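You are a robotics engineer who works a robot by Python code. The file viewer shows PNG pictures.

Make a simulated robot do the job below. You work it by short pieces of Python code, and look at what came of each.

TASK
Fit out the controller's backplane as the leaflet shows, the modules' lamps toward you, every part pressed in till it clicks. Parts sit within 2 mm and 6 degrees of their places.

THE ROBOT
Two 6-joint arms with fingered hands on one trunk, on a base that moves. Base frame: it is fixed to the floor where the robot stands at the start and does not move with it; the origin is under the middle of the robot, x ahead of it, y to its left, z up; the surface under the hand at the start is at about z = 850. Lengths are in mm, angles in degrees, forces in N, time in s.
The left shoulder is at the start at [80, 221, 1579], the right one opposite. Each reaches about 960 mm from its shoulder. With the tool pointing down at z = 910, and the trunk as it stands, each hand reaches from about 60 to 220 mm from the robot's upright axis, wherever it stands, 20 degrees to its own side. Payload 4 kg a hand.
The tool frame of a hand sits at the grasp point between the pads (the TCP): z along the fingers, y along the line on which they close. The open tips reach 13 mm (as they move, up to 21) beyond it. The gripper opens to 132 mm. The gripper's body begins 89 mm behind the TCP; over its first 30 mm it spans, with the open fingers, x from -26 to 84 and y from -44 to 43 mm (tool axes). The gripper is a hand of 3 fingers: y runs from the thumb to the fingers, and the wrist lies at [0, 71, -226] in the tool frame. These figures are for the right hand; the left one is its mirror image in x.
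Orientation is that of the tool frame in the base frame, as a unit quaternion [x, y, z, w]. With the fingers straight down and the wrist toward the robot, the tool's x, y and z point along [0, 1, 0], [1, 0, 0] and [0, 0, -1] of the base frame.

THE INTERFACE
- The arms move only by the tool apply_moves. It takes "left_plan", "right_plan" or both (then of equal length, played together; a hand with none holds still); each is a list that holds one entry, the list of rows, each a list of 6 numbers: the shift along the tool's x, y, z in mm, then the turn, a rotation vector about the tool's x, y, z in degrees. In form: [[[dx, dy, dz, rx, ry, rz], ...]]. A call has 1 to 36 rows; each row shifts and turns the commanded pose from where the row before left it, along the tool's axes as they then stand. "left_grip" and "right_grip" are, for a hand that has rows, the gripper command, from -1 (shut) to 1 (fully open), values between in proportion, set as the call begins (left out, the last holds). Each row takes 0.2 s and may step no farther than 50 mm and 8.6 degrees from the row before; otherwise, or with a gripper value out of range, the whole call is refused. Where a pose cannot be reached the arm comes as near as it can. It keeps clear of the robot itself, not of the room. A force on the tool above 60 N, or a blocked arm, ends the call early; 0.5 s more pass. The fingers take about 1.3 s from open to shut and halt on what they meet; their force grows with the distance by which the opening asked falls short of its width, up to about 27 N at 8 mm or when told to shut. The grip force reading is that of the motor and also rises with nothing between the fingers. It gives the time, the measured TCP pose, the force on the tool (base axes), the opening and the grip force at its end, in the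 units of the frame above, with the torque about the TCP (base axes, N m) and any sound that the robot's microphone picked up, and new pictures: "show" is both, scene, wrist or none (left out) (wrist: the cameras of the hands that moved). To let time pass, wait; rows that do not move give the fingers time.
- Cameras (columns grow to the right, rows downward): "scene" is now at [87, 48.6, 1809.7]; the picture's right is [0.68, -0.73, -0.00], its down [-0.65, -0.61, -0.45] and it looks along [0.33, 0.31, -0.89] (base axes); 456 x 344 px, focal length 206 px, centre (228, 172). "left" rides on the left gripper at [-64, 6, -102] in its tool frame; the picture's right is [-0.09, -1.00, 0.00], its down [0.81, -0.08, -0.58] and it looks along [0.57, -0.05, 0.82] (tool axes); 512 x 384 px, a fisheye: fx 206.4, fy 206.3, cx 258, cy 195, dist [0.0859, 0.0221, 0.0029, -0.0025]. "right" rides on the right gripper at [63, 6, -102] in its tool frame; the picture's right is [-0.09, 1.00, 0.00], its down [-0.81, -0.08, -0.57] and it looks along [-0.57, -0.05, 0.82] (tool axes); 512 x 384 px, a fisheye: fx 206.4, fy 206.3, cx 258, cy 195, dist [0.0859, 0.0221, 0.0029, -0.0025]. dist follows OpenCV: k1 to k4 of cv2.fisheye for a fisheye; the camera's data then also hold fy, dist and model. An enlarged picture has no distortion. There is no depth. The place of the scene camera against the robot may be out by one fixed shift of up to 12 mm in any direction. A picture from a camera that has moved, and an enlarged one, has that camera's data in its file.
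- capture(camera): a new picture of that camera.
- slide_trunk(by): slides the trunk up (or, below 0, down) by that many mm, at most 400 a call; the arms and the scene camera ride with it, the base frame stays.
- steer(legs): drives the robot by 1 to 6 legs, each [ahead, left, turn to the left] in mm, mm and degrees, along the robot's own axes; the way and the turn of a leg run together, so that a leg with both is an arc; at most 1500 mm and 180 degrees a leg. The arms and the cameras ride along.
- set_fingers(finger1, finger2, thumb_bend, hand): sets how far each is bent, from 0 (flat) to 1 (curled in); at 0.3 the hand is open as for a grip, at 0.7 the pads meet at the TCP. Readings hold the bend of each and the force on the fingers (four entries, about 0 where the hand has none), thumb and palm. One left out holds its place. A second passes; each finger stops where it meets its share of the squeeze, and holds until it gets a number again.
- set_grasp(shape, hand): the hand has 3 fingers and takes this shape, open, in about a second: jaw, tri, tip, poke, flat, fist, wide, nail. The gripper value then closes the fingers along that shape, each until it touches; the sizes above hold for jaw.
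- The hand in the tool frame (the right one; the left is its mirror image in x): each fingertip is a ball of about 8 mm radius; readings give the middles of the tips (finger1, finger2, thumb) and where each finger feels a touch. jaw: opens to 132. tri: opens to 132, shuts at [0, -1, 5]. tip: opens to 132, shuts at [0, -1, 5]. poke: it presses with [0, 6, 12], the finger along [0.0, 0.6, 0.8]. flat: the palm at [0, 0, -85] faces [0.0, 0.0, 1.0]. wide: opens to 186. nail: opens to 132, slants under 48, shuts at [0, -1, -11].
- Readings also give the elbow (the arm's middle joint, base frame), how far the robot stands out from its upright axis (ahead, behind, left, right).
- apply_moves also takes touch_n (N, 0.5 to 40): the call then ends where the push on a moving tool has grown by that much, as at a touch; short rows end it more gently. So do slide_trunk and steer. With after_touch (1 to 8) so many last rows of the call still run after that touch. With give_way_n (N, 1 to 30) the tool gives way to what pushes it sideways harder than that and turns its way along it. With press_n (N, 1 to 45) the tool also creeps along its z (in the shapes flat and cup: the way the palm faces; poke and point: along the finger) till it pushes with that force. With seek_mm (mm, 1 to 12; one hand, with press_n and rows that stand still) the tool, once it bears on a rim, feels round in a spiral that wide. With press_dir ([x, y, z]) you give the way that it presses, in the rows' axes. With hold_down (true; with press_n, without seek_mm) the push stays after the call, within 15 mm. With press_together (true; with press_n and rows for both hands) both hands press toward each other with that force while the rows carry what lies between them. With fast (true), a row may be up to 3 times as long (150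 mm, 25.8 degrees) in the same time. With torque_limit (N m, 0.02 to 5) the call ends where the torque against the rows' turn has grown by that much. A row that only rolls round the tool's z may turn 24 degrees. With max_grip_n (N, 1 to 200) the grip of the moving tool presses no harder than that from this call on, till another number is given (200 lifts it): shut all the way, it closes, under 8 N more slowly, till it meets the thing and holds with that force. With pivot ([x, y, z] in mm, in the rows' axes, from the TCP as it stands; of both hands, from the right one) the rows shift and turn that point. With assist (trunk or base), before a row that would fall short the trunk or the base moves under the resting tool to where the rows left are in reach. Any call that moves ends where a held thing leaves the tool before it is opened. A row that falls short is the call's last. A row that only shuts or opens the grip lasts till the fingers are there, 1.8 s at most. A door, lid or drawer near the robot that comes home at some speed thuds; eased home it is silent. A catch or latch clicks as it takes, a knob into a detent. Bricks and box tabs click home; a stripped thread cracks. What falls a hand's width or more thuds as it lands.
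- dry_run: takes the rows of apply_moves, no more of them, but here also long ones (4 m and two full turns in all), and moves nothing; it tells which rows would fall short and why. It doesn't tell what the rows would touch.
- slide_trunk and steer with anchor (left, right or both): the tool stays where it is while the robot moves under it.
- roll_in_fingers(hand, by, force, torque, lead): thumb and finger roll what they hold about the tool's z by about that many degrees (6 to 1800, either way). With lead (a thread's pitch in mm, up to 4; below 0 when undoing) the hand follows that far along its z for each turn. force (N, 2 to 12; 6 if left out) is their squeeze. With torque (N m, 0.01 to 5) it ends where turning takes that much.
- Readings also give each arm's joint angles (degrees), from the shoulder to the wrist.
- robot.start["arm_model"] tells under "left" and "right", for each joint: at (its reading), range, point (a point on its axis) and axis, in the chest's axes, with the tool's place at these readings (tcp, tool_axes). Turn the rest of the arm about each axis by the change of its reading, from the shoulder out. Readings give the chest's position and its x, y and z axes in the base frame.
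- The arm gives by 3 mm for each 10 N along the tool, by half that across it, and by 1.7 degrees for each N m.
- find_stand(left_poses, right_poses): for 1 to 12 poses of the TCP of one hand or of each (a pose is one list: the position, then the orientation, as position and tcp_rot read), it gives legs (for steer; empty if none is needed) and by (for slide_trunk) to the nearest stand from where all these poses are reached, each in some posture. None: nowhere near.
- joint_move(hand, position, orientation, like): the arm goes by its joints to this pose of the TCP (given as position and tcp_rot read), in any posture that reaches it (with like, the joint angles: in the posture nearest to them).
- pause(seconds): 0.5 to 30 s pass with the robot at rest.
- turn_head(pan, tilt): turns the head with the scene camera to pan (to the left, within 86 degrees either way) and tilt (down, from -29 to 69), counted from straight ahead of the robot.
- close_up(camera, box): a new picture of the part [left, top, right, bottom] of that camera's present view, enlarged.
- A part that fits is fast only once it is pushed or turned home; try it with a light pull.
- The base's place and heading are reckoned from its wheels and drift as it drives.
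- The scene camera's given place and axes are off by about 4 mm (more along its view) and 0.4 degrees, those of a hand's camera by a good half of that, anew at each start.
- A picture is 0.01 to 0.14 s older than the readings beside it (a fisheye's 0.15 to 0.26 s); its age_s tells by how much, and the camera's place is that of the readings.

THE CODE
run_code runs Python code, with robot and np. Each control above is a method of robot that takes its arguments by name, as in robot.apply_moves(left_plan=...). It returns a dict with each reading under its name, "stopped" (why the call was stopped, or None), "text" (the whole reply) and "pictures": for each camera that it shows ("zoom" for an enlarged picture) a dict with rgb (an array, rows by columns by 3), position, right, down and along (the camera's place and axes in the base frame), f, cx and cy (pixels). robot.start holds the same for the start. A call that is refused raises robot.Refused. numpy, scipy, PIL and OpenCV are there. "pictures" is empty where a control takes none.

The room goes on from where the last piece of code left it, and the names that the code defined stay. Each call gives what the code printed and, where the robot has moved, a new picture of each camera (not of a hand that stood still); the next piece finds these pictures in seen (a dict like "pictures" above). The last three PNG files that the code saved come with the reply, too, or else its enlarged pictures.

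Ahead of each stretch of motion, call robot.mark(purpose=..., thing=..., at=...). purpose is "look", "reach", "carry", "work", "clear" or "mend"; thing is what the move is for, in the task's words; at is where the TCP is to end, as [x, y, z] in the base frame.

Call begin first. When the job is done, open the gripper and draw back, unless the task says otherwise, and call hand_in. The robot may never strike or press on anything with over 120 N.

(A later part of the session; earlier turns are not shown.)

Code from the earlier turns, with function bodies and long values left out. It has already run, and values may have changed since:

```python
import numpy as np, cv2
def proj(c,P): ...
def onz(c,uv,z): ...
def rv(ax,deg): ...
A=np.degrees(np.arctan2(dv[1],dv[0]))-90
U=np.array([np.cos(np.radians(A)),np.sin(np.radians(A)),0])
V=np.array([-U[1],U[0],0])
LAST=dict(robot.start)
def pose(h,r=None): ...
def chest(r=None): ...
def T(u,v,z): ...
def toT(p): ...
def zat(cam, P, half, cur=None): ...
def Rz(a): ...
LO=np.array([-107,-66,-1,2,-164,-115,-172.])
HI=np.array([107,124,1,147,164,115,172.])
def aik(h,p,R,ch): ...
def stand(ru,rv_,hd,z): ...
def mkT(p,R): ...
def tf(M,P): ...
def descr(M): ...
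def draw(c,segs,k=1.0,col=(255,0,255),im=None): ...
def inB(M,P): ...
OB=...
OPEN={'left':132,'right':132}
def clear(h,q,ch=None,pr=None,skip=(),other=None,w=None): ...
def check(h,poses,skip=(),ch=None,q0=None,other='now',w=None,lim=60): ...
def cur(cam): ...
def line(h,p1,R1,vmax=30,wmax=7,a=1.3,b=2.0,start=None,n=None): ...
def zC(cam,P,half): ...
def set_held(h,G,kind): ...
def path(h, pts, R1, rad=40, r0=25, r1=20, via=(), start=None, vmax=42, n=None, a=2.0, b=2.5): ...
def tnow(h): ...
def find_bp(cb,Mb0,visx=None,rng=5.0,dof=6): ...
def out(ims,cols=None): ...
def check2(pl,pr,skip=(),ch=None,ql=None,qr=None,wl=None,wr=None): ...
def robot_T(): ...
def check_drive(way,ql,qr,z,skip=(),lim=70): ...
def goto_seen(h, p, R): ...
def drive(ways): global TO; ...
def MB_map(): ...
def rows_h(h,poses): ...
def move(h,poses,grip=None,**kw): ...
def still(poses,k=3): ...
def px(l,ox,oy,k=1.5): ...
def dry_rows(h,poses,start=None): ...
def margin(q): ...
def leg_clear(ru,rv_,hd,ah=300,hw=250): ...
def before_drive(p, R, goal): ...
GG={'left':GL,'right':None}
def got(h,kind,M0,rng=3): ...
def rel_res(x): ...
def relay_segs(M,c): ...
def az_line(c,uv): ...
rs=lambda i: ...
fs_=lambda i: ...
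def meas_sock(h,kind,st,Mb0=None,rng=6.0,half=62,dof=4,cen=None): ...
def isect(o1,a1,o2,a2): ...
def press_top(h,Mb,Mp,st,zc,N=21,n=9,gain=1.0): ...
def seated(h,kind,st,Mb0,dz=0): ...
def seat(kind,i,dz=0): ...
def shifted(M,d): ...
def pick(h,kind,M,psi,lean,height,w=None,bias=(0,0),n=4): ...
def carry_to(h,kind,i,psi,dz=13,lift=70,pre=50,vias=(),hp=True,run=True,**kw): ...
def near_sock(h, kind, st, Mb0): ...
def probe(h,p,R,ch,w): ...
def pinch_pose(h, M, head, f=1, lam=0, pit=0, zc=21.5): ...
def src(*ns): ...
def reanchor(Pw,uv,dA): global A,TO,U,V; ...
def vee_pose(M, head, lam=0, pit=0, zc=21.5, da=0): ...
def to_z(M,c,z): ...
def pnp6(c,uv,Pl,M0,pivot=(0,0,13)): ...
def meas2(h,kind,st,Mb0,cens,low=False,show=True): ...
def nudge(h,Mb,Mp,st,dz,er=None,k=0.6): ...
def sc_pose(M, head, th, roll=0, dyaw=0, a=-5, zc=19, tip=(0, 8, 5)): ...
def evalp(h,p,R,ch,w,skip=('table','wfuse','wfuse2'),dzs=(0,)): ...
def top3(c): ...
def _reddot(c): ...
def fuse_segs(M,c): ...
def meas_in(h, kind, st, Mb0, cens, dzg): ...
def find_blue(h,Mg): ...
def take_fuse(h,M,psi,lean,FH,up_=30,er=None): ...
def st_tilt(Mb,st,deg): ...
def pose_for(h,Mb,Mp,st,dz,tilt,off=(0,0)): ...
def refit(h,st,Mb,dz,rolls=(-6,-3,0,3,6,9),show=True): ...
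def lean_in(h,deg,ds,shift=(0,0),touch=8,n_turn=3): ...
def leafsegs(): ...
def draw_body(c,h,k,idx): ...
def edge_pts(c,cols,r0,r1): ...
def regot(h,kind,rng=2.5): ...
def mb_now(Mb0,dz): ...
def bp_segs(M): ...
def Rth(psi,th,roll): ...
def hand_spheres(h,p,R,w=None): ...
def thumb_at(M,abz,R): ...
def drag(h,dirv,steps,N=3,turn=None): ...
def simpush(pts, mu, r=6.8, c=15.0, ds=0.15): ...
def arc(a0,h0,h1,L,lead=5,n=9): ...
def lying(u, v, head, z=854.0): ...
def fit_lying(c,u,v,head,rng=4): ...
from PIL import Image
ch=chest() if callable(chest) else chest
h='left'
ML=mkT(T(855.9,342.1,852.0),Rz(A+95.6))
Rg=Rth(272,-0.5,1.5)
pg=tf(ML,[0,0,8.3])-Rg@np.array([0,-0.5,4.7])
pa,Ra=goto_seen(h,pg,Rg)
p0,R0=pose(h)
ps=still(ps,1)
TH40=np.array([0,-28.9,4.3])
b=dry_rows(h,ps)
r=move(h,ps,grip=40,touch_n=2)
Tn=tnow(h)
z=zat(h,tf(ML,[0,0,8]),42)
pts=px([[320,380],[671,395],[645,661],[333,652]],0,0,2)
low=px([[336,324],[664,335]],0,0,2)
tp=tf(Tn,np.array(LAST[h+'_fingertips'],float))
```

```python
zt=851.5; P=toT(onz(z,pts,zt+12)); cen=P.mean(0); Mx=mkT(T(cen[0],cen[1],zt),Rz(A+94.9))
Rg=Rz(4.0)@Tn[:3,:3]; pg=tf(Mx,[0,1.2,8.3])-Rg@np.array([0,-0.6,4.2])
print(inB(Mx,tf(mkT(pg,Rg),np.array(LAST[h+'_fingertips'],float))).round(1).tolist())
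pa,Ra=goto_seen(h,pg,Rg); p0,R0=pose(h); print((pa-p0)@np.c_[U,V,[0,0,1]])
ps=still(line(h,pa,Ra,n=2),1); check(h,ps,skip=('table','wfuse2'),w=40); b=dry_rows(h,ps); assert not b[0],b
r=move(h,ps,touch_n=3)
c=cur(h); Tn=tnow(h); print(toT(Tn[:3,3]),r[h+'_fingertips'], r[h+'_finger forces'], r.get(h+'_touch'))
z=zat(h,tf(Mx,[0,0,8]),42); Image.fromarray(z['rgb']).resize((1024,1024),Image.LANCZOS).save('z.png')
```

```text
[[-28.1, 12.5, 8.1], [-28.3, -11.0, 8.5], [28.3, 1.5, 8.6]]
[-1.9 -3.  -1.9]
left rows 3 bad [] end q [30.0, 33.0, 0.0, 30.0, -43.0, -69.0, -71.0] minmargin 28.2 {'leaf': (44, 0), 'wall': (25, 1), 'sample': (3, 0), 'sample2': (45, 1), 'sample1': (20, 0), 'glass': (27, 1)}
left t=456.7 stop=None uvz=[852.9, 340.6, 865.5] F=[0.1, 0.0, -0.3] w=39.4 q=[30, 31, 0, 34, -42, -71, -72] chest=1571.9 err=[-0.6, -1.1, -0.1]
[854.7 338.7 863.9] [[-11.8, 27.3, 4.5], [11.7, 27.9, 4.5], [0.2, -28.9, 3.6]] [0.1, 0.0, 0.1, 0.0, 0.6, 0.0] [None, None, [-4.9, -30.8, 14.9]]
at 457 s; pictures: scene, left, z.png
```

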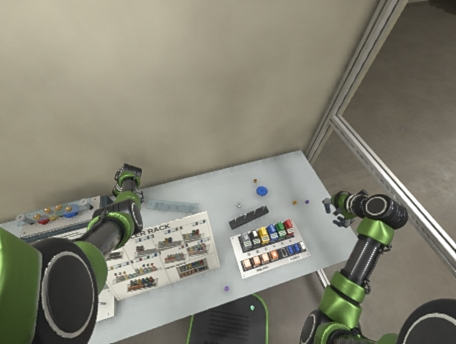

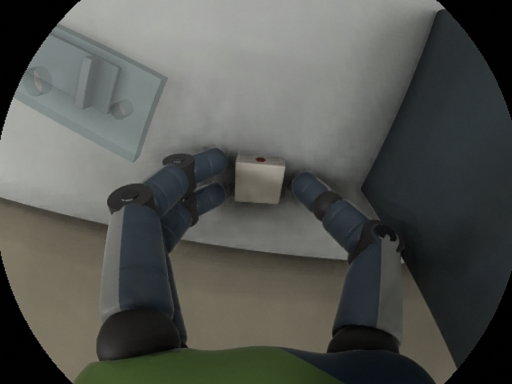

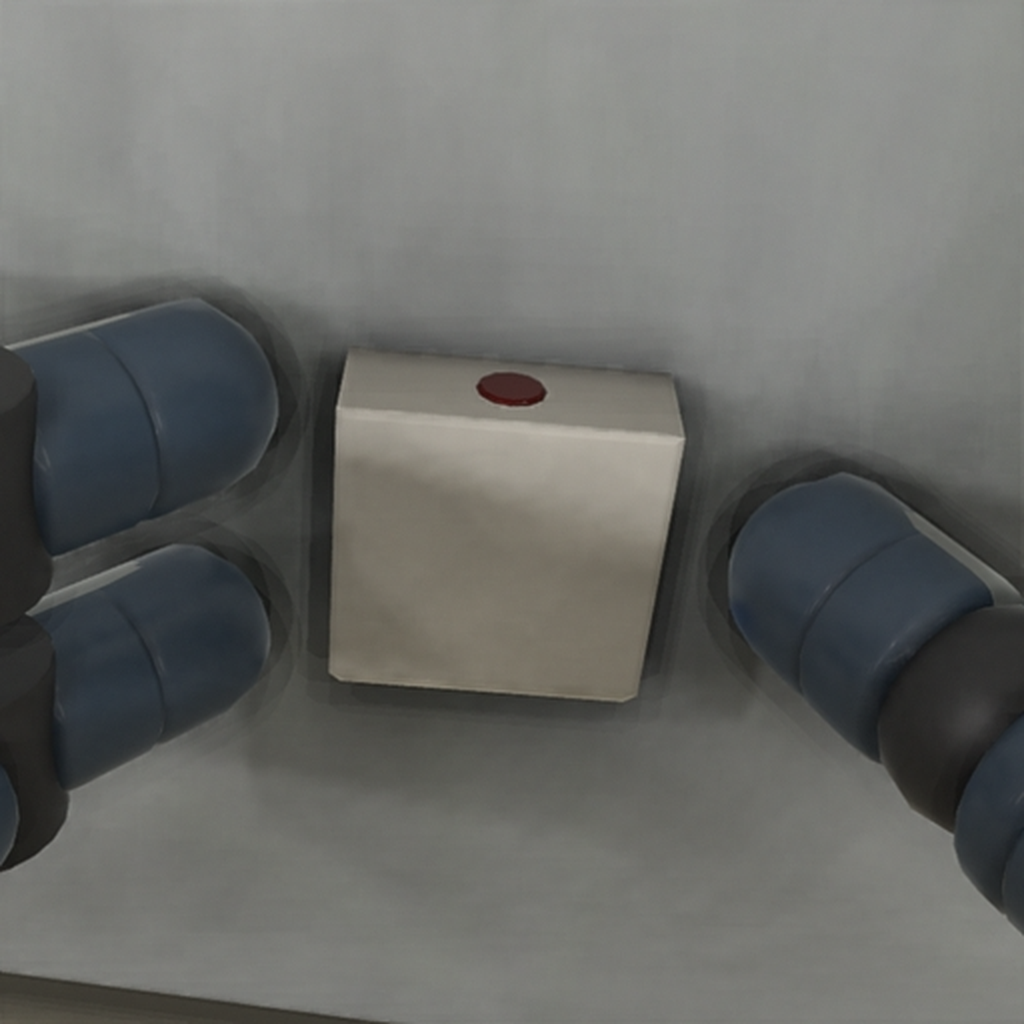

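```python
p0,R0=pose(h)
r=move(h,[(p0+[0,0,0.3],R0)]*5,grip=0,max_grip_n=12); OPEN[h]=r[h+'_grip_width']
c=cur(h); Tn=tnow(h); print(toT(Tn[:3,3]),r[h+'_fingertips'], r[h+'_finger forces'], r.get(h+'_touch'))
z=zat(h,tf(Mx,[0,0,8]),36); Image.fromarray(z['rgb']).resize((1024,1024),Image.LANCZOS).save('z.png')
```

```text
left t=458.7 stop=None uvz=[852.9, 340.4, 866.0] F=[0.0, 0.2, 0.6] w=24.0 q=[30, 31, 0, 34, -42, -71, -72] chest=1571.9 err=[0.0, -0.1, 0.2]
  >> left_mean force: [-0.24, -0.24, -0.02]
[854.8 338.6 864.3] [[-11.5, 19.8, 5.1], [11.9, 20.1, 5.3], [0.4, -20.2, 4.1]] [5.7, 5.9, 0.1, 0.0, 11.5, 0.0] [[-10.7, 13.2, 5.5], [11.6, 14.6, 4.1], [0.0, -14.1, 4.3]]
at 459 s; pictures: scene, left, z.png
```

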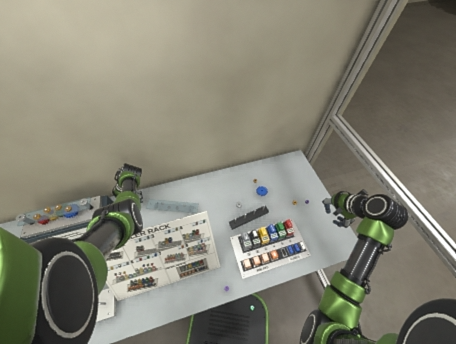

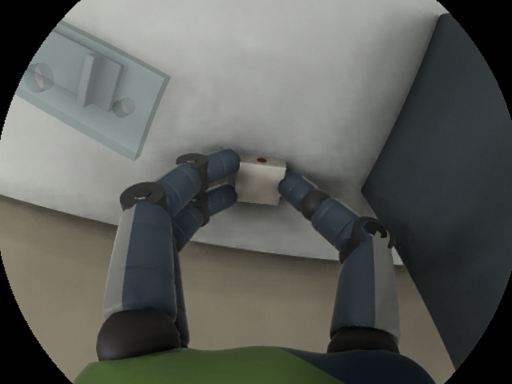

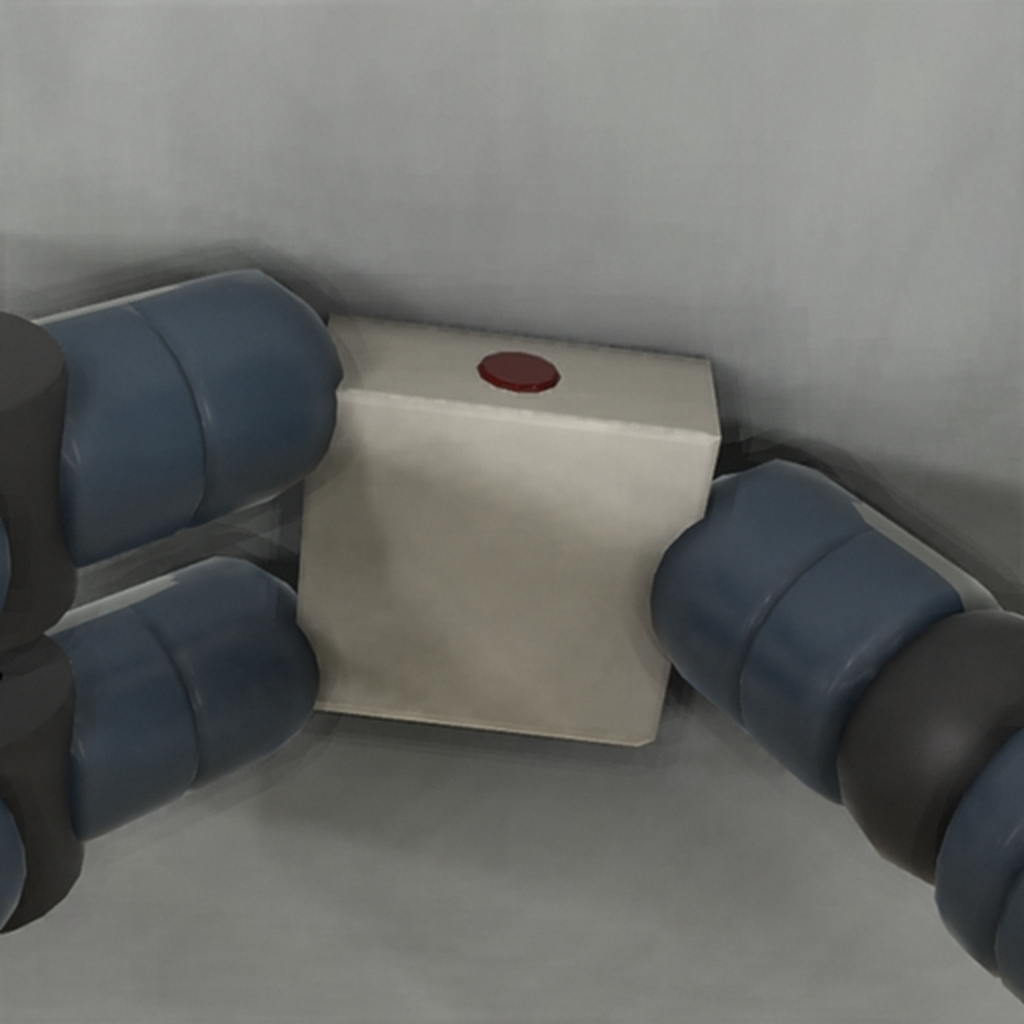

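```python
Gf=np.eye(4); Gf[:3,:3]=np.c_[[0,-1,0],np.cross([-1,0,0],[0,-1,0]),[-1,0,0]]; Gf[:3,3]=[13.5,0,6.5]
print(np.linalg.det(Gf[:3,:3]))
GG[h]=Gf
try:
    im=got(h,'fuse',Tn@Gf,rng=2); out([im]); print(GG[h].round(2))
except Exception as e: print('err',e)
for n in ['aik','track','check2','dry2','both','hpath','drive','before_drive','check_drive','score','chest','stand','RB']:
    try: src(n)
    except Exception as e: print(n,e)
```

```text
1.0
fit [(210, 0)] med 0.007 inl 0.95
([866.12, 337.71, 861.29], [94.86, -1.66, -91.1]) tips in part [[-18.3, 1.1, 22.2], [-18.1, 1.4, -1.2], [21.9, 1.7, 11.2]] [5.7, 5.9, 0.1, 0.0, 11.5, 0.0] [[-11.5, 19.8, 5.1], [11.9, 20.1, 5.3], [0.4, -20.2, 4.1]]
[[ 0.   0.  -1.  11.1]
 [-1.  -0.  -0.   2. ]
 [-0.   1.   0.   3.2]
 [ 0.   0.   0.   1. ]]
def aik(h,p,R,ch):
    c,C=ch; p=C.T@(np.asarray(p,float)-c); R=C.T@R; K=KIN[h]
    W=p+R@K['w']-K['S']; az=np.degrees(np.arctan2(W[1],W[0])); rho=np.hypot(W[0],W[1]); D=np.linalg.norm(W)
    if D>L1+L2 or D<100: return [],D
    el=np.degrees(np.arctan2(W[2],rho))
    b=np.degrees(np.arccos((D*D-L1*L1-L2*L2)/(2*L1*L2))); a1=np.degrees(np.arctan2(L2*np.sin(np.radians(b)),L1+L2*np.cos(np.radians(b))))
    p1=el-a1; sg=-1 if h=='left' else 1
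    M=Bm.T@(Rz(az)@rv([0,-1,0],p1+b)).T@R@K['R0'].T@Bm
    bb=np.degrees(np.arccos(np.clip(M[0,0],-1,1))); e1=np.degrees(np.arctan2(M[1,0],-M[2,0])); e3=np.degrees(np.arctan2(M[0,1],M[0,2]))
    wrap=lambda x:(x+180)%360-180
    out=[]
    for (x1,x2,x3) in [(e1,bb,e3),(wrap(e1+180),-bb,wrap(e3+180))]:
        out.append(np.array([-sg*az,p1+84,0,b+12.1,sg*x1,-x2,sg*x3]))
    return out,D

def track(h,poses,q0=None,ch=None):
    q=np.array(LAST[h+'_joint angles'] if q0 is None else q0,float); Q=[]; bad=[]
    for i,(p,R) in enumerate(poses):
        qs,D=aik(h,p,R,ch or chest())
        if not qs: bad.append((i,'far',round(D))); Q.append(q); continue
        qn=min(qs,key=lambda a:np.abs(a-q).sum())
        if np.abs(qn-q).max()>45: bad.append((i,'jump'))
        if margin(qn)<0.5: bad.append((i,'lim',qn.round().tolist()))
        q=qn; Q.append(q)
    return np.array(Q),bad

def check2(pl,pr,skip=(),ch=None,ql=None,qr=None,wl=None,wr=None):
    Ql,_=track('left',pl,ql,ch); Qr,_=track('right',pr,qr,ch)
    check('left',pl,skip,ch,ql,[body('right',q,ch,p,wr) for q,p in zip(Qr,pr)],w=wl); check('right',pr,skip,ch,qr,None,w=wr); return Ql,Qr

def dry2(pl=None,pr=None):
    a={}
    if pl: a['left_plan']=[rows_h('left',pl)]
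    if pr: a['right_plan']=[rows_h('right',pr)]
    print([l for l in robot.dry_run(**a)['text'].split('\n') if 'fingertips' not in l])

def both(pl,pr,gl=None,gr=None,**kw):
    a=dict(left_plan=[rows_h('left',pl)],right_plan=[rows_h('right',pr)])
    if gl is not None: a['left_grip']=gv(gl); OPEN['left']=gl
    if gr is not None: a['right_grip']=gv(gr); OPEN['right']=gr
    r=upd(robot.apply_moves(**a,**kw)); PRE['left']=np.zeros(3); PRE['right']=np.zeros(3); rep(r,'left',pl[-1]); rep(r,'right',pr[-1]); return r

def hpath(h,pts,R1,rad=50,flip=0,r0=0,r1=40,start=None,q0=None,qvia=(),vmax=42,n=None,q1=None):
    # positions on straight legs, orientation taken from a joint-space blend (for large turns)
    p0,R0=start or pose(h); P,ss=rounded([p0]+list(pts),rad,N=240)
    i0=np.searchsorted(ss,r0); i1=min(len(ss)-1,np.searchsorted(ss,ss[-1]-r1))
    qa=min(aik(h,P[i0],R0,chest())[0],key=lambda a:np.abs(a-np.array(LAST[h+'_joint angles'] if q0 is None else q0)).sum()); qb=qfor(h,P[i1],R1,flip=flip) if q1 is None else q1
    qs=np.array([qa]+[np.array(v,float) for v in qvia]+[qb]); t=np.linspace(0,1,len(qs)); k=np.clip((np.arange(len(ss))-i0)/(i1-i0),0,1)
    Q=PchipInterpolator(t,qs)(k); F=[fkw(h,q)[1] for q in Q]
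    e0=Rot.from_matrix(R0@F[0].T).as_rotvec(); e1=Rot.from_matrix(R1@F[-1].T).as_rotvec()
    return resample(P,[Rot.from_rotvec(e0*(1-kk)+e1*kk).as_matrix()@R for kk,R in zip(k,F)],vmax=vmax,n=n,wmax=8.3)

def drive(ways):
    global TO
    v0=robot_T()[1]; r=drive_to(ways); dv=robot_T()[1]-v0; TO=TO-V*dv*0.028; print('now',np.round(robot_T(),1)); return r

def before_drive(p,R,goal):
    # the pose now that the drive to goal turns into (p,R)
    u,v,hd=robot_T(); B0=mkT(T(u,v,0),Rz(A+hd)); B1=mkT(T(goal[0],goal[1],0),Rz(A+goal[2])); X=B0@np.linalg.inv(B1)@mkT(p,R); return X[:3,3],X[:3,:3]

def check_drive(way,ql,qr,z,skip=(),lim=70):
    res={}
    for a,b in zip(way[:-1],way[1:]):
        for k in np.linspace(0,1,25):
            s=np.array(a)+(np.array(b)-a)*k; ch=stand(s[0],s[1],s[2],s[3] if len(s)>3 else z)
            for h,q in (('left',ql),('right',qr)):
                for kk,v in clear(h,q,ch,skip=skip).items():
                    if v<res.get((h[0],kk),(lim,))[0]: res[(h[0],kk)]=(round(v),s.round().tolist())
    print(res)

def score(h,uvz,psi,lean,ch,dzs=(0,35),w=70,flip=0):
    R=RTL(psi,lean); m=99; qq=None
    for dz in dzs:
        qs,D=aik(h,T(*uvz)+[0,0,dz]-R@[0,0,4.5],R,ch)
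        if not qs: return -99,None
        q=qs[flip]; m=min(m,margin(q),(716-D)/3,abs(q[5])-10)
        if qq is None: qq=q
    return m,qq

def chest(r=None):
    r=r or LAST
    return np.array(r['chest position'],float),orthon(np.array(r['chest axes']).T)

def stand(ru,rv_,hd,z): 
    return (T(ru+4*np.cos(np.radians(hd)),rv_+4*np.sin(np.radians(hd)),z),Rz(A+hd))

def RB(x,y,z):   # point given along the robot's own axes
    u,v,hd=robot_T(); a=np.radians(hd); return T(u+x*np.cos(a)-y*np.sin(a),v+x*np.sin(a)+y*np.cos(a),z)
at 459 s; pictures: v210.png
```

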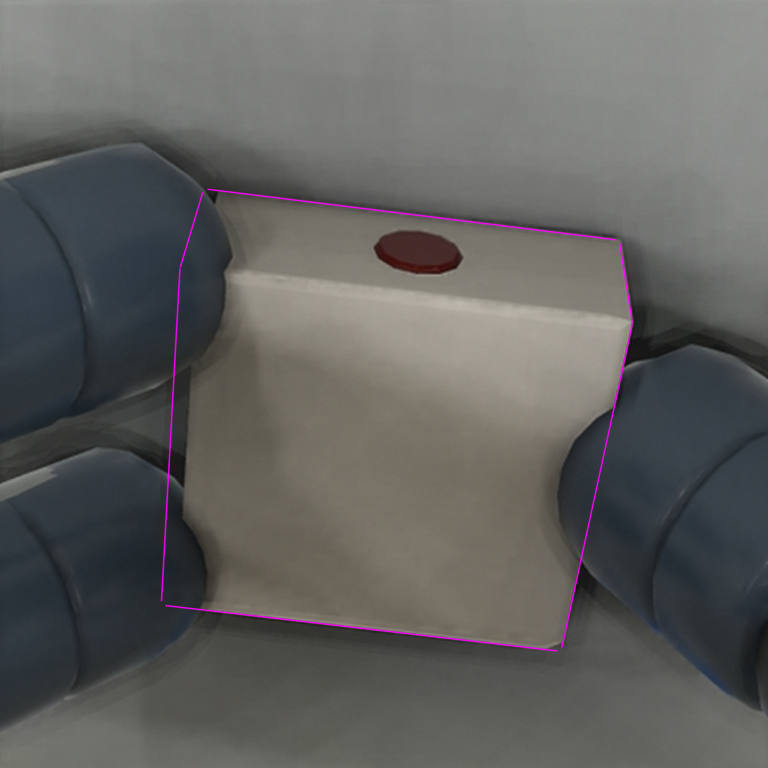

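```python
GG['left']=Gf.copy(); set_held('left',Gf,'fuse')
def hand_pair(u,v,z,phi,beta=0,gam=0,FH=22.5):
    # fuse frame at the hand-over; left tool along heading phi, pitched down by beta
    zl=Rz(A+phi)@np.array([1.,0,0]); xl=np.array([0,0,-1.]); RL=np.c_[xl,np.cross(zl,xl),zl]
    Rr=rv(np.cross([0,0,1],zl),beta)@rv(zl,gam); RL=Rr@RL
    pL=T(u,v,z); Mf=mkT(pL,RL)@Gf
    RR=Rr@Rth(phi,0,0); pR=tf(Mf,[0,0,FH])-RR@np.array([0,0,4.5])
    return (pL,RL),(pR,RR),Mf
def pair_eval(ch,u,v,z,phi,beta,gam=0):
    L,Rr_,Mf=hand_pair(u,v,z,phi,beta,gam); o=[]
    for hh,(p,R),w in (('left',L,26),('right',Rr_,25)):
        qs,D=aik(hh,p,R,ch)
        if not qs: return None
        q=qs[0]; c=clear(hh,q,ch,(p,R),('wfuse2',),None,w)
        o.append((min(margin(q),(719-D)/1.5,abs(q[5])-8),min(c.values()),q))
    return o
ch=chest(); res=[]
for u in range(300,761,40):
  for v in range(-420,-59,40):
    for zz in (960,1020,1080,1140,1200):
      for phi in (270,285,300,315,330):
        for beta in (0,20):
            o=pair_eval(ch,u,v,zz,phi,beta)
            if o: res.append((min(o[0][0],o[1][0],o[0][1]/2,o[1][1]/2),u,v,zz,phi,beta,o))
res.sort(key=lambda x:-x[0])
for x in res[:14]: print(round(x[0]),x[1:6],[(round(a),round(b),q.round().astype(int).tolist()) for a,b,q in x[6]])
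print(len(res)); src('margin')
```

```text
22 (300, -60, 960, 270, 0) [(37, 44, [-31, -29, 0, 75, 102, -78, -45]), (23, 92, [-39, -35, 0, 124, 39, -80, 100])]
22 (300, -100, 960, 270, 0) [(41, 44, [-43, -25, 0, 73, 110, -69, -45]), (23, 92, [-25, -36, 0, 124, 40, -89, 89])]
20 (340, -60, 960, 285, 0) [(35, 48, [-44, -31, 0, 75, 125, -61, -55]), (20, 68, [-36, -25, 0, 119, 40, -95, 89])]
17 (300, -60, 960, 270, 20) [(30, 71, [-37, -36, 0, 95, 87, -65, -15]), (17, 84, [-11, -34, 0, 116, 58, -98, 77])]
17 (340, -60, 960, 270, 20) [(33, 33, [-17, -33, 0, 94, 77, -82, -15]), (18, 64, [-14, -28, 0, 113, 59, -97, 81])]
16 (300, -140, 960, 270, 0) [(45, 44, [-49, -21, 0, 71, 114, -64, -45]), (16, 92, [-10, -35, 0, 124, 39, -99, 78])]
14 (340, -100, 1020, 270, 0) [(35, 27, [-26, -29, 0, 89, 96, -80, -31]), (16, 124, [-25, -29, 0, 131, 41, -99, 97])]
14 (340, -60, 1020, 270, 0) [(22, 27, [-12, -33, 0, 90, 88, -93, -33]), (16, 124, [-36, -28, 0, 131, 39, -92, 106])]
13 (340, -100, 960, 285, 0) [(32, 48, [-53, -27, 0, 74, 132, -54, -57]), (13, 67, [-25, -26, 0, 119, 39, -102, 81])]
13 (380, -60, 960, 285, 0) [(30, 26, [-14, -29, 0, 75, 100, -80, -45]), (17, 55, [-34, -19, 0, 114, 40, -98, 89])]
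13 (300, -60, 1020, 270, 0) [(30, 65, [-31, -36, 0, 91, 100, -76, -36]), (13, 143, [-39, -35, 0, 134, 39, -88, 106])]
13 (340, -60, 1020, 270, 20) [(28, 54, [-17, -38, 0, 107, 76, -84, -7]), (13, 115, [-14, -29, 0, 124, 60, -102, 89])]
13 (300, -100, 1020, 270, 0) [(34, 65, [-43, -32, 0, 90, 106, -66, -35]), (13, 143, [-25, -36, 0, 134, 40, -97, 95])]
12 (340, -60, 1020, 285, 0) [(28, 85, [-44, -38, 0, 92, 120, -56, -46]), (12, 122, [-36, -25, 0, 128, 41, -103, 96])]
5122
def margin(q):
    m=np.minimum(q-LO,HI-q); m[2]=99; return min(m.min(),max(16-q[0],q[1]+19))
at 459 s; pictures: none, as the robot has not moved
```

```python
def ins_eval(ch):
    o=[]
    for th,zz in ((0,915),(-9,891),(-9,960)):
        R=Rth(270,th,0); qs,D=aik('right',T(414,-275.5,zz),R,ch)
        o.append((round(margin(qs[0])),round(D),qs[0].round().astype(int).tolist()) if qs else None)
    return o
for s in [robot_T(),(100,0,-15),(50,-50,-10),(0,-100,0),(0,-200,0),(60,-100,0),(100,55,-25)]:
    print(np.round(s),ins_eval(stand(s[0],s[1],s[2],1572)))
```

```text
[172.  55. -25.] [(8, 534, [7, -10, 0, 97, 35, -107, 63]), (15, 537, [1, -12, 0, 96, 28, -98, 64]), (7, 481, [1, -13, 0, 109, 29, -108, 70])]
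[100   0 -15] [(10, 535, [6, -10, 0, 96, 38, -101, 72]), (17, 542, [-1, -11, 0, 95, 30, -92, 75]), (13, 486, [-1, -12, 0, 107, 31, -102, 81])]
[ 50 -50 -10] [(15, 544, [1, -7, 0, 94, 39, -95, 80]), (21, 554, [-5, -8, 0, 92, 31, -88, 83]), (17, 500, [-5, -9, 0, 104, 31, -98, 89])]
[   0 -100    0] [(13, 547, [4, -6, 0, 93, 40, -90, 85]), (18, 560, [-2, -6, 0, 90, 31, -84, 89]), (18, 506, [-2, -7, 0, 103, 31, -94, 95])]
[   0 -200    0] [(29, 552, [-13, -5, 0, 92, 40, -80, 98]), (34, 571, [-18, -3, 0, 88, 30, -76, 103]), (29, 518, [-18, -4, 0, 100, 29, -86, 109])]
[  60 -100    0] [(11, 513, [5, -15, 0, 102, 40, -90, 84]), (19, 526, [-3, -15, 0, 99, 31, -83, 89]), (19, 468, [-3, -16, 0, 111, 31, -93, 95])]
[100  55 -25] [(11, 573, [1, 0, 0, 87, 36, -104, 67]), (19, 575, [-4, -2, 0, 86, 29, -96, 69]), (9, 523, [-4, -3, 0, 99, 30, -106, 75])]
at 459 s; pictures: none, as the robot has not moved
```

```python
for s in [(0,-200,0),(40,-170,0)]:
  ch2=stand(*s,1572); res=[]
  for u in range(320,601,30):
    for v in range(-420,-19,30):
      for zz in (930,960,1000,1050):
        for phi in (270,285,300,315):
          for beta in (0,12):
            o=pair_eval(ch2,u,v,zz,phi,beta)
            if o: res.append((min(o[0][0],o[1][0],o[0][1],o[1][1]),u,v,zz,phi,beta,o))
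  res.sort(key=lambda x:-x[0]); print(s)
  for x in res[:10]: print(round(x[0]),x[1:6],[(round(a),round(b),q.round().astype(int).tolist()) for a,b,q in x[6]])
print({k:np.round(v).astype(int).tolist() for k,v in OB.items() if k in('plate','pins','r0','r3','f1','f3','m0','m5','cab','p0','gplate')})
```

```text
(0, -200, 0)
20 (320, -270, 930, 285, 12) [(20, 34, [-13, -7, 0, 64, 75, -95, -27]), (20, 48, [-7, -16, 0, 103, 51, -95, 83])]
19 (320, -240, 930, 300, 0) [(24, 27, [-9, -10, 0, 55, 89, -91, -44]), (19, 51, [-22, -12, 0, 103, 40, -96, 85])]
18 (320, -300, 960, 285, 0) [(20, 28, [-18, -4, 0, 57, 86, -95, -37]), (18, 81, [-10, -18, 0, 113, 40, -97, 90])]
17 (350, -240, 930, 300, 0) [(23, 19, [-7, -5, 0, 51, 88, -92, -44]), (17, 38, [-20, -8, 0, 99, 40, -98, 84])]
17 (320, -210, 930, 300, 12) [(17, 35, [-1, -16, 0, 72, 77, -93, -28]), (17, 46, [-19, -9, 0, 97, 51, -98, 82])]
17 (320, -270, 960, 285, 12) [(18, 58, [-13, -10, 0, 73, 76, -97, -21]), (17, 76, [-7, -16, 0, 108, 52, -98, 87])]
16 (350, -300, 960, 285, 0) [(18, 17, [-16, 1, 0, 51, 85, -97, -38]), (16, 71, [-9, -13, 0, 110, 40, -99, 90])]
16 (350, -270, 930, 285, 12) [(19, 16, [-12, -2, 0, 59, 75, -96, -27]), (19, 40, [-6, -11, 0, 99, 51, -96, 83])]
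16 (350, -210, 930, 300, 12) [(17, 26, [-1, -12, 0, 68, 77, -93, -27]), (16, 29, [-17, -5, 0, 93, 51, -99, 81])]
16 (350, -270, 960, 285, 12) [(17, 43, [-12, -6, 0, 69, 75, -98, -21]), (16, 66, [-6, -12, 0, 105, 52, -99, 87])]
(40, -170, 0)
22 (320, -210, 930, 300, 0) [(26, 27, [-11, -15, 0, 59, 91, -89, -45]), (22, 51, [-26, -18, 0, 108, 40, -93, 87])]
22 (320, -240, 930, 285, 12) [(22, 34, [-15, -13, 0, 69, 77, -93, -27]), (22, 48, [-8, -22, 0, 108, 52, -93, 82])]
20 (320, -270, 960, 285, 0) [(22, 35, [-21, -9, 0, 62, 88, -93, -37]), (20, 81, [-12, -24, 0, 118, 40, -95, 90])]
19 (320, -240, 960, 285, 12) [(20, 59, [-15, -16, 0, 77, 77, -95, -22]), (19, 76, [-8, -22, 0, 113, 52, -96, 86])]
19 (350, -210, 930, 300, 0) [(24, 19, [-9, -11, 0, 56, 89, -91, -45]), (19, 33, [-23, -13, 0, 105, 40, -96, 86])]
18 (350, -270, 960, 285, 0) [(20, 29, [-19, -5, 0, 58, 86, -95, -37]), (18, 71, [-11, -19, 0, 114, 40, -97, 90])]
18 (320, -240, 930, 300, 0) [(33, 27, [-21, -14, 0, 59, 98, -82, -46]), (18, 51, [-20, -19, 0, 109, 40, -97, 82])]
18 (320, -210, 960, 300, 0) [(26, 55, [-11, -19, 0, 70, 91, -89, -39]), (18, 76, [-26, -18, 0, 113, 40, -97, 90])]
17 (350, -240, 960, 285, 12) [(19, 43, [-13, -12, 0, 74, 76, -96, -21]), (17, 62, [-7, -18, 0, 110, 52, -98, 87])]
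17 (320, -240, 930, 285, 0) [(17, 18, [-14, -6, 0, 52, 82, -98, -45]), (28, 53, [-19, -22, 0, 112, 40, -87, 93])]
{'pins': [605, -195, -82, 215, 36, 938], 'plate': [457, -232, 0, 185, 322, 882], 'gplate': [450, 575, 0, 105, 295, 872], 'cab': [700, 1500, 0, 620, 700, 1200], 'm0': [502, -131, 0, 56, 30, 921], 'm5': [500, -330, 0, 56, 30, 921], 'p0': [511, -131, 0, 32, 18, 943], 'r3': [414, -225, 0, 28, 22, 905], 'r0': [415, -105, 0, 28, 22, 905], 'f3': [413, -359, 0, 28, 12, 895], 'f1': [413, -303, 0, 28, 12, 895]}
at 459 s; pictures: none, as the robot has not moved
```

```python
for s in [(0,-200,0),(40,-180,0)]:
  ch2=stand(*s,1572); res=[]
  for u in range(340,431,30):
    for v in range(-400,-139,30):
      for zz in (940,960,990):
        for phi in (275,285,295,305,315):
          for beta in (0,12,24):
           for gam in (-24,-12,0,12,24):
            o=pair_eval(ch2,u,v,zz,phi,beta,gam)
            if o: res.append((min(o[0][0],o[1][0],o[0][1],o[1][1]),u,v,zz,phi,beta,gam,o))
  res.sort(key=lambda x:-x[0]); print(s)
  for x in res[:10]: print(round(x[0]),x[1:7],[(round(a),round(b),q.round().astype(int).tolist()) for a,b,q in x[7]])
print(LO,HI)
```

```text
(0, -200, 0)
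29 (340, -250, 940, 305, 0, 24) [(30, 41, [-14, -16, 0, 69, 84, -72, -52]), (29, 55, [-13, -23, 0, 110, 46, -85, 56])]
27 (340, -250, 960, 305, 0, 24) [(30, 56, [-14, -18, 0, 75, 83, -72, -48]), (27, 74, [-13, -23, 0, 113, 45, -88, 59])]
27 (340, -280, 940, 285, 0, 24) [(27, 35, [-14, -4, 0, 58, 73, -88, -55]), (29, 59, [-13, -29, 0, 114, 44, -70, 69])]
25 (340, -250, 940, 295, 0, 24) [(25, 41, [-9, -10, 0, 65, 76, -84, -54]), (33, 57, [-17, -25, 0, 112, 45, -75, 65])]
25 (340, -250, 960, 295, 0, 24) [(25, 56, [-9, -13, 0, 71, 75, -85, -50]), (32, 76, [-17, -26, 0, 115, 44, -78, 67])]
25 (340, -250, 990, 295, 0, 24) [(25, 82, [-9, -16, 0, 80, 75, -86, -44]), (27, 102, [-17, -26, 0, 120, 44, -81, 71])]
25 (370, -250, 960, 305, 0, 24) [(28, 44, [-12, -14, 0, 72, 82, -74, -48]), (25, 65, [-12, -18, 0, 110, 46, -90, 59])]
25 (340, -280, 960, 285, 0, 24) [(25, 53, [-14, -6, 0, 65, 73, -90, -51]), (29, 78, [-13, -29, 0, 117, 43, -72, 71])]
25 (340, -220, 940, 315, 0, 24) [(29, 43, [-13, -21, 0, 73, 90, -65, -54]), (25, 50, [-18, -18, 0, 107, 46, -90, 53])]
25 (340, -250, 940, 295, 0, 12) [(25, 36, [-9, -8, 0, 60, 81, -90, -48]), (29, 60, [-18, -18, 0, 109, 41, -86, 78])]
(40, -180, 0)
30 (340, -220, 940, 305, 0, 24) [(30, 41, [-14, -21, 0, 73, 85, -71, -54]), (34, 52, [-19, -28, 0, 113, 46, -80, 59])]
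30 (340, -220, 960, 305, 0, 24) [(30, 56, [-14, -23, 0, 79, 84, -72, -50]), (30, 69, [-19, -28, 0, 117, 45, -82, 61])]
30 (340, -250, 940, 295, 0, 24) [(33, 41, [-17, -15, 0, 69, 80, -77, -53]), (30, 57, [-14, -32, 0, 115, 46, -75, 61])]
29 (340, -250, 940, 295, 0, 12) [(31, 36, [-16, -13, 0, 64, 85, -84, -48]), (29, 60, [-16, -25, 0, 114, 41, -86, 75])]
29 (340, -190, 940, 315, 0, 24) [(29, 43, [-13, -26, 0, 75, 91, -65, -56]), (30, 51, [-23, -24, 0, 111, 46, -85, 56])]
28 (370, -220, 960, 305, 0, 24) [(28, 44, [-12, -19, 0, 76, 82, -74, -49]), (30, 56, [-16, -24, 0, 114, 45, -85, 61])]
28 (340, -250, 960, 295, 0, 24) [(33, 56, [-17, -18, 0, 75, 80, -78, -49]), (28, 76, [-14, -32, 0, 119, 45, -77, 63])]
28 (370, -250, 960, 295, 0, 24) [(31, 45, [-15, -14, 0, 72, 78, -80, -49]), (28, 64, [-12, -28, 0, 117, 45, -80, 63])]
28 (340, -190, 960, 315, 0, 24) [(29, 57, [-13, -28, 0, 81, 89, -65, -52]), (28, 68, [-23, -24, 0, 114, 45, -87, 58])]
27 (340, -250, 940, 285, 0, 24) [(27, 37, [-14, -10, 0, 65, 73, -88, -55]), (30, 59, [-20, -34, 0, 117, 44, -63, 72])]
[-107.  -66.   -1.    2. -164. -115. -172.] [107. 124.   1. 147. 164. 115. 172.]
at 459 s; pictures: none, as the robot has not moved
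```

```python
h='left'; ch=chest(); p0,R0=pose(h)
def bestR(u,v,zz,psis=range(200,291,10)):
    b=[]
    for psi in psis:
        for th in (-10,0,10,20):
            for roll in (-10,-5,0,5,10,20):
                R=Rth(psi,th,roll); mm,cc,qq,D=evalp(h,T(u,v,zz),R,ch,26)
                if qq is not None: b.append((min(mm,min(cc.values())),psi,th,roll,round(D),min(cc,key=cc.get),qq.round().astype(int).tolist()))
    b.sort(key=lambda x:-x[0]); return b
for w_ in [(860,325,890),(875,260,900),(880,200,902),(875,100,912),(868,10,926),(835,-110,975),(790,-170,1010)]:
    print(w_,[(round(x[0]),)+x[1:] for x in bestR(*w_)[:3]])
```

```text
(860, 325, 890) [(20, 290, -10, 5, 688, 'leaf', [32, 27, 0, 47, -31, -78, -68]), (19, 250, -10, 0, 687, 'leaf', [33, 27, 0, 47, -30, -62, -107]), (19, 260, -10, 0, 691, 'sample', [33, 28, 0, 45, -31, -67, -97])]
(875, 260, 900) [(22, 280, -10, 5, 686, 'wall', [25, 27, 0, 48, -31, -78, -72]), (20, 270, 0, 5, 688, 'leaf', [21, 27, 0, 47, -42, -76, -73]), (19, 240, 0, -5, 689, 'wall', [21, 27, 0, 46, -42, -65, -102])]
(880, 200, 902) [(22, 270, -10, 5, 686, 'wall', [19, 27, 0, 48, -31, -76, -75]), (20, 260, 0, 5, 687, 'leaf', [15, 27, 0, 48, -42, -74, -76]), (19, 260, -10, 5, 682, 'leaf', [20, 26, 0, 50, -31, -72, -84])]
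(875, 100, 912) [(24, 250, -10, 5, 682, 'leaf', [9, 27, 0, 50, -31, -73, -85]), (23, 280, -10, 10, 684, 'leaf', [7, 28, 0, 49, -31, -84, -54]), (22, 260, -10, 5, 686, 'leaf', [9, 29, 0, 48, -31, -77, -75])]
(868, 10, 926) [(23, 260, -10, 10, 684, 'leaf', [-1, 29, 0, 49, -32, -80, -65]), (23, 250, -10, 10, 679, 'leaf', [0, 28, 0, 51, -32, -75, -75]), (22, 230, -10, 5, 686, 'wall', [1, 30, 0, 48, -30, -68, -95])]
(835, -110, 975) [(33, 230, -10, 10, 669, 'leaf', [-11, 30, 0, 56, -30, -76, -86]), (31, 220, -10, 10, 665, 'leaf', [-10, 29, 0, 58, -28, -71, -96]), (30, 240, -10, 10, 673, 'leaf', [-12, 31, 0, 54, -31, -81, -76])]
(790, -170, 1010) [(40, 200, -10, 5, 659, 'leaf', [-17, 31, 0, 60, -25, -74, -113]), (38, 200, 10, 0, 660, 'leaf', [-25, 29, 0, 60, -49, -75, -102]), (37, 200, 0, 0, 664, 'leaf', [-22, 32, 0, 58, -38, -75, -108])]
at 459 s; pictures: none, as the robot has not moved
```

```python
Rs=Rth(242,-9,10)
ps=path(h,[p0+[0,0,22]-2*V+1*U,T(875,255,902),T(876,100,914),T(866,5,932),T(825,-125,992)],Rs,rad=30,r0=15,r1=60,vmax=40)
Q=check(h,ps,skip=('table','wfuse2'),w=26); print(dry_rows(h,ps))
print([toT(p).round().astype(int).tolist() for p,R in ps])
qr=np.array(LAST['right_joint angles']); u0,v0,h0=robot_T()
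check_drive([(u0,v0,h0),(30,-180,0)],Q[-1],qr,1572,skip=('wfuse2',),lim=90)
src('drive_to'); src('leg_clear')
```

```text
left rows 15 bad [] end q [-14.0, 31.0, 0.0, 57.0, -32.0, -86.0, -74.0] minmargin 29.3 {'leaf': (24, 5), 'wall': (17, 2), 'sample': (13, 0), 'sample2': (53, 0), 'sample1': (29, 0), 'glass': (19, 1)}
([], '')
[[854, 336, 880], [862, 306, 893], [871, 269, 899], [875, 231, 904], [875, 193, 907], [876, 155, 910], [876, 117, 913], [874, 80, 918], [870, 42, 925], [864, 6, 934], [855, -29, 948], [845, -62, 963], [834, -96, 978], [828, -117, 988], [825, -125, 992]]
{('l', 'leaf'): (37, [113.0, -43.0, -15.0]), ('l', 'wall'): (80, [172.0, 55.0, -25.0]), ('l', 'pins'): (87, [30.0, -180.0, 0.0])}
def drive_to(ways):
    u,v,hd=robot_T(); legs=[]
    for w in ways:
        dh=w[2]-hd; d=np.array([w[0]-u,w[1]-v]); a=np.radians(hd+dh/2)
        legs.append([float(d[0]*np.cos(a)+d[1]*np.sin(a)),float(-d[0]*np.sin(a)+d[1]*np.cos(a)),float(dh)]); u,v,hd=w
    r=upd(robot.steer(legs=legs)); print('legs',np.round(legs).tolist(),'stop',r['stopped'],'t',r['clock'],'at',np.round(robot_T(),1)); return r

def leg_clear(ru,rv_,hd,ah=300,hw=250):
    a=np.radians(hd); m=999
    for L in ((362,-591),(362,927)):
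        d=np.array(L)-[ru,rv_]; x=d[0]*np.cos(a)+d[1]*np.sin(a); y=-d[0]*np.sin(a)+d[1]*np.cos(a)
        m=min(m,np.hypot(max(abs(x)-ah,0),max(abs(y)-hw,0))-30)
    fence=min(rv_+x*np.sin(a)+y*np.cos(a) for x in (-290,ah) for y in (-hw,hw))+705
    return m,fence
at 459 s; pictures: scene
```

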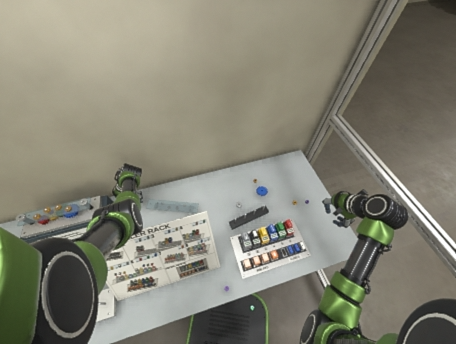

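```python
ps=path(h,[p0+[0,0,24]-2*V+1*U,T(875,255,902),T(876,100,914),T(866,5,932),T(825,-125,992)],Rs,rad=30,r0=15,r1=60,vmax=38,a=2.6)
Q=check(h,ps,skip=('table','wfuse2'),w=26); b=dry_rows(h,ps); assert not b[0]
robot.mark(purpose='carry',thing='white fuse',at=[float(x) for x in ps[-1][0].round(0)])
r=move(h,ps); print(r[h+'_fingertips'], r[h+'_finger forces'])
OB.pop('wfuse2',None)
```

```text
left rows 16 bad [] end q [-14.0, 31.0, 0.0, 57.0, -32.0, -86.0, -74.0] minmargin 29.3 {'leaf': (24, 6), 'wall': (17, 3), 'sample': (10, 0), 'sample2': (50, 0), 'sample1': (26, 0), 'glass': (19, 2)}
left t=463.2 stop=None uvz=[824.2, -126.3, 989.4] F=[0.3, 0.1, 0.0] w=24.1 q=[-15, 30, 0, 59, -33, -86, -74] chest=1572.4 err=[-0.8, -1.3, -2.6]
[[-11.5, 19.0, 4.5], [11.9, 20.1, 5.3], [0.4, -20.2, 4.1]] [6.0, 6.2, 0.0, 0.1, 12.2, 0.1]
at 463 s; pictures: scene, left
```

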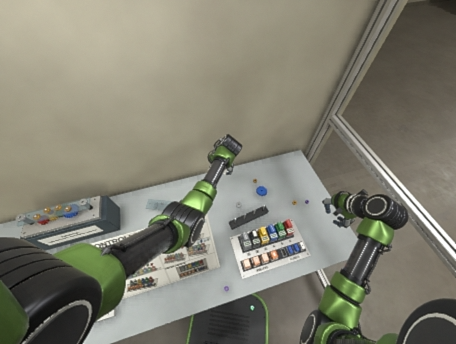

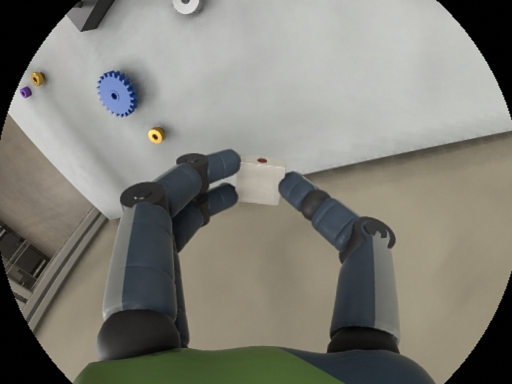

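```python
goal=(30,-180,0)
L_,R_,Mf=hand_pair(368,-240,965,300,0,22)
Lb=before_drive(*L_,goal); Rb=before_drive(*R_,goal)
Rhov=(Rb[0]-Rb[1][:,2]*45,Rb[1])
pl=line('left',*Lb,n=20); pr=line('right',*Rhov,n=20)
pl+= [Lb]*5; pr+=[(Rb[0]-Rb[1][:,2]*d,Rb[1]) for d in (35,25,15,7,0)]
ql,qr=check2(pl,pr,skip=('table',),wl=26,wr=28)
print(robot.dry_run(left_plan=[rows_h('left',pl)],right_plan=[rows_h('right',pr)])['text'])
```

```text
left rows 25 bad [] end q [-14.0, -15.0, 0.0, 74.0, 81.0, -78.0, -47.0] minmargin 12.1 {'leaf': (-58, 16), 'pins': (11, 11), 'plate': (53, 19), 'm0': (23, 15), 'mf0': (17, 15), 'm1': (28, 17), 'mf1': (24, 16), 'm2': (51, 17), 'mf2': (54, 16), 'p2': (49, 16), 'p1': (13, 16), 'p0': (4, 15), 'r2': (49, 19), 'r1': (38, 19), 'r0': (30, 19), 'other': (5, 24)}
right rows 25 bad [] end q [-13.0, -24.0, 0.0, 115.0, 44.0, -87.0, 64.0] minmargin 1.7 {'m0': (49, 24), 'mf0': (55, 24), 'm1': (48, 24), 'mf1': (49, 24), 'm2': (53, 24), 'mf2': (57, 24), 'p2': (47, 24), 'p1': (38, 24), 'p0': (47, 24), 'r2': (55, 24), 'r1': (57, 24)}
every row is in reach
left fingertips at the last pose, as now bent (base frame): [[449.0, 143.0, 984.0], [457.0, 150.0, 962.0], [425.0, 123.0, 958.0]]
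right fingertips at the last pose, as now bent (base frame): [[460.0, 122.0, 976.0], [442.0, 108.0, 968.0], [423.0, 146.0, 974.0]]
at 463 s; pictures: scene
```

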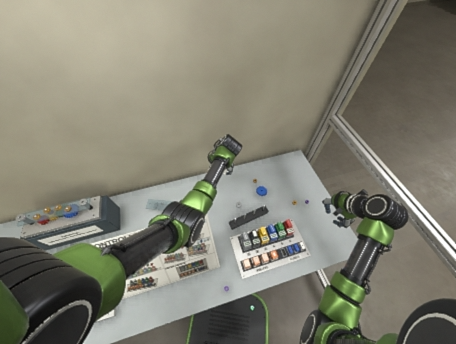

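```python
print(leg_clear(*goal)); ql=np.array(LAST['left_joint angles']); qr=np.array(LAST['right_joint angles']); u0,v0,h0=robot_T()
check_drive([(u0,v0,h0),goal],ql,qr,1572,lim=100)
pe=pose('left'); B0=mkT(T(u0,v0,0),Rz(A+h0)); B1=mkT(T(goal[0],goal[1],0),Rz(A+goal[2])); X=B1@np.linalg.inv(B0)@mkT(*pe)
robot.mark(purpose='carry',thing='white fuse',at=[float(x) for x in X[:3,3].round(0)])
r=drive([goal]); print(toT(pose('left')[0]),toT(pose('right')[0]),LAST['left_finger forces'])
```

```text
(np.float64(134.14932226482082), np.float64(275.0))
{('l', 'leaf'): (32, [124.0, -23.0, -17.0]), ('l', 'wall'): (86, [172.0, 55.0, -25.0]), ('l', 'pins'): (82, [30.0, -180.0, 0.0])}
legs [[-87.0, -260.0, 25.0]] stop None t 465.7 at [  28.6 -175.2    0.4]
now [  28.6 -181.7    0.4]
[699.7 -64.4 990. ] [ 492.4 -508.8 1088.5] [5.6, 5.2, 0.0, 0.0, 10.9, 0.0]
at 466 s; pictures: scene, right, left
```

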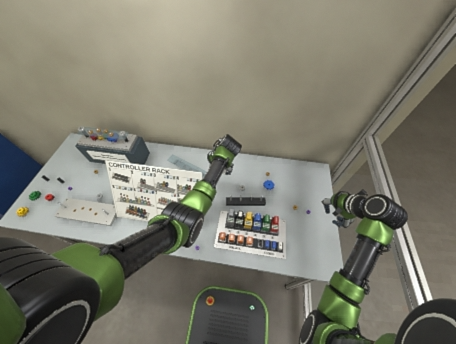

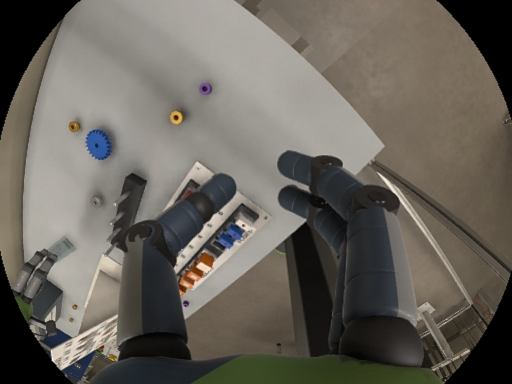

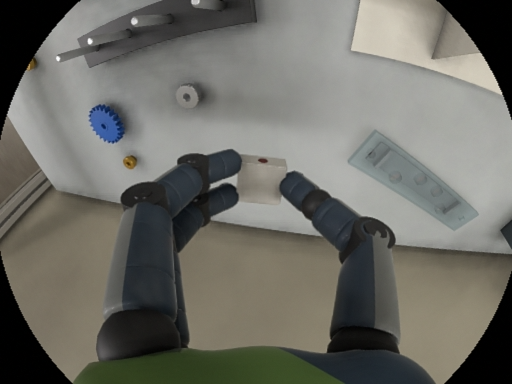

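```python
cur('scene'); MBP=MB_map()
cb=[zC('scene',tf(MBP,[-60,0,10]),170)]
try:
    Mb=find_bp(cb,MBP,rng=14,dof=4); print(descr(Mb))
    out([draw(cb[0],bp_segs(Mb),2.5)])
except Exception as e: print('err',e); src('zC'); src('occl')
```

```text
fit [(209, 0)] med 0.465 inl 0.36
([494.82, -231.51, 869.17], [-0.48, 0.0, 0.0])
at 466 s; pictures: v211.png
```

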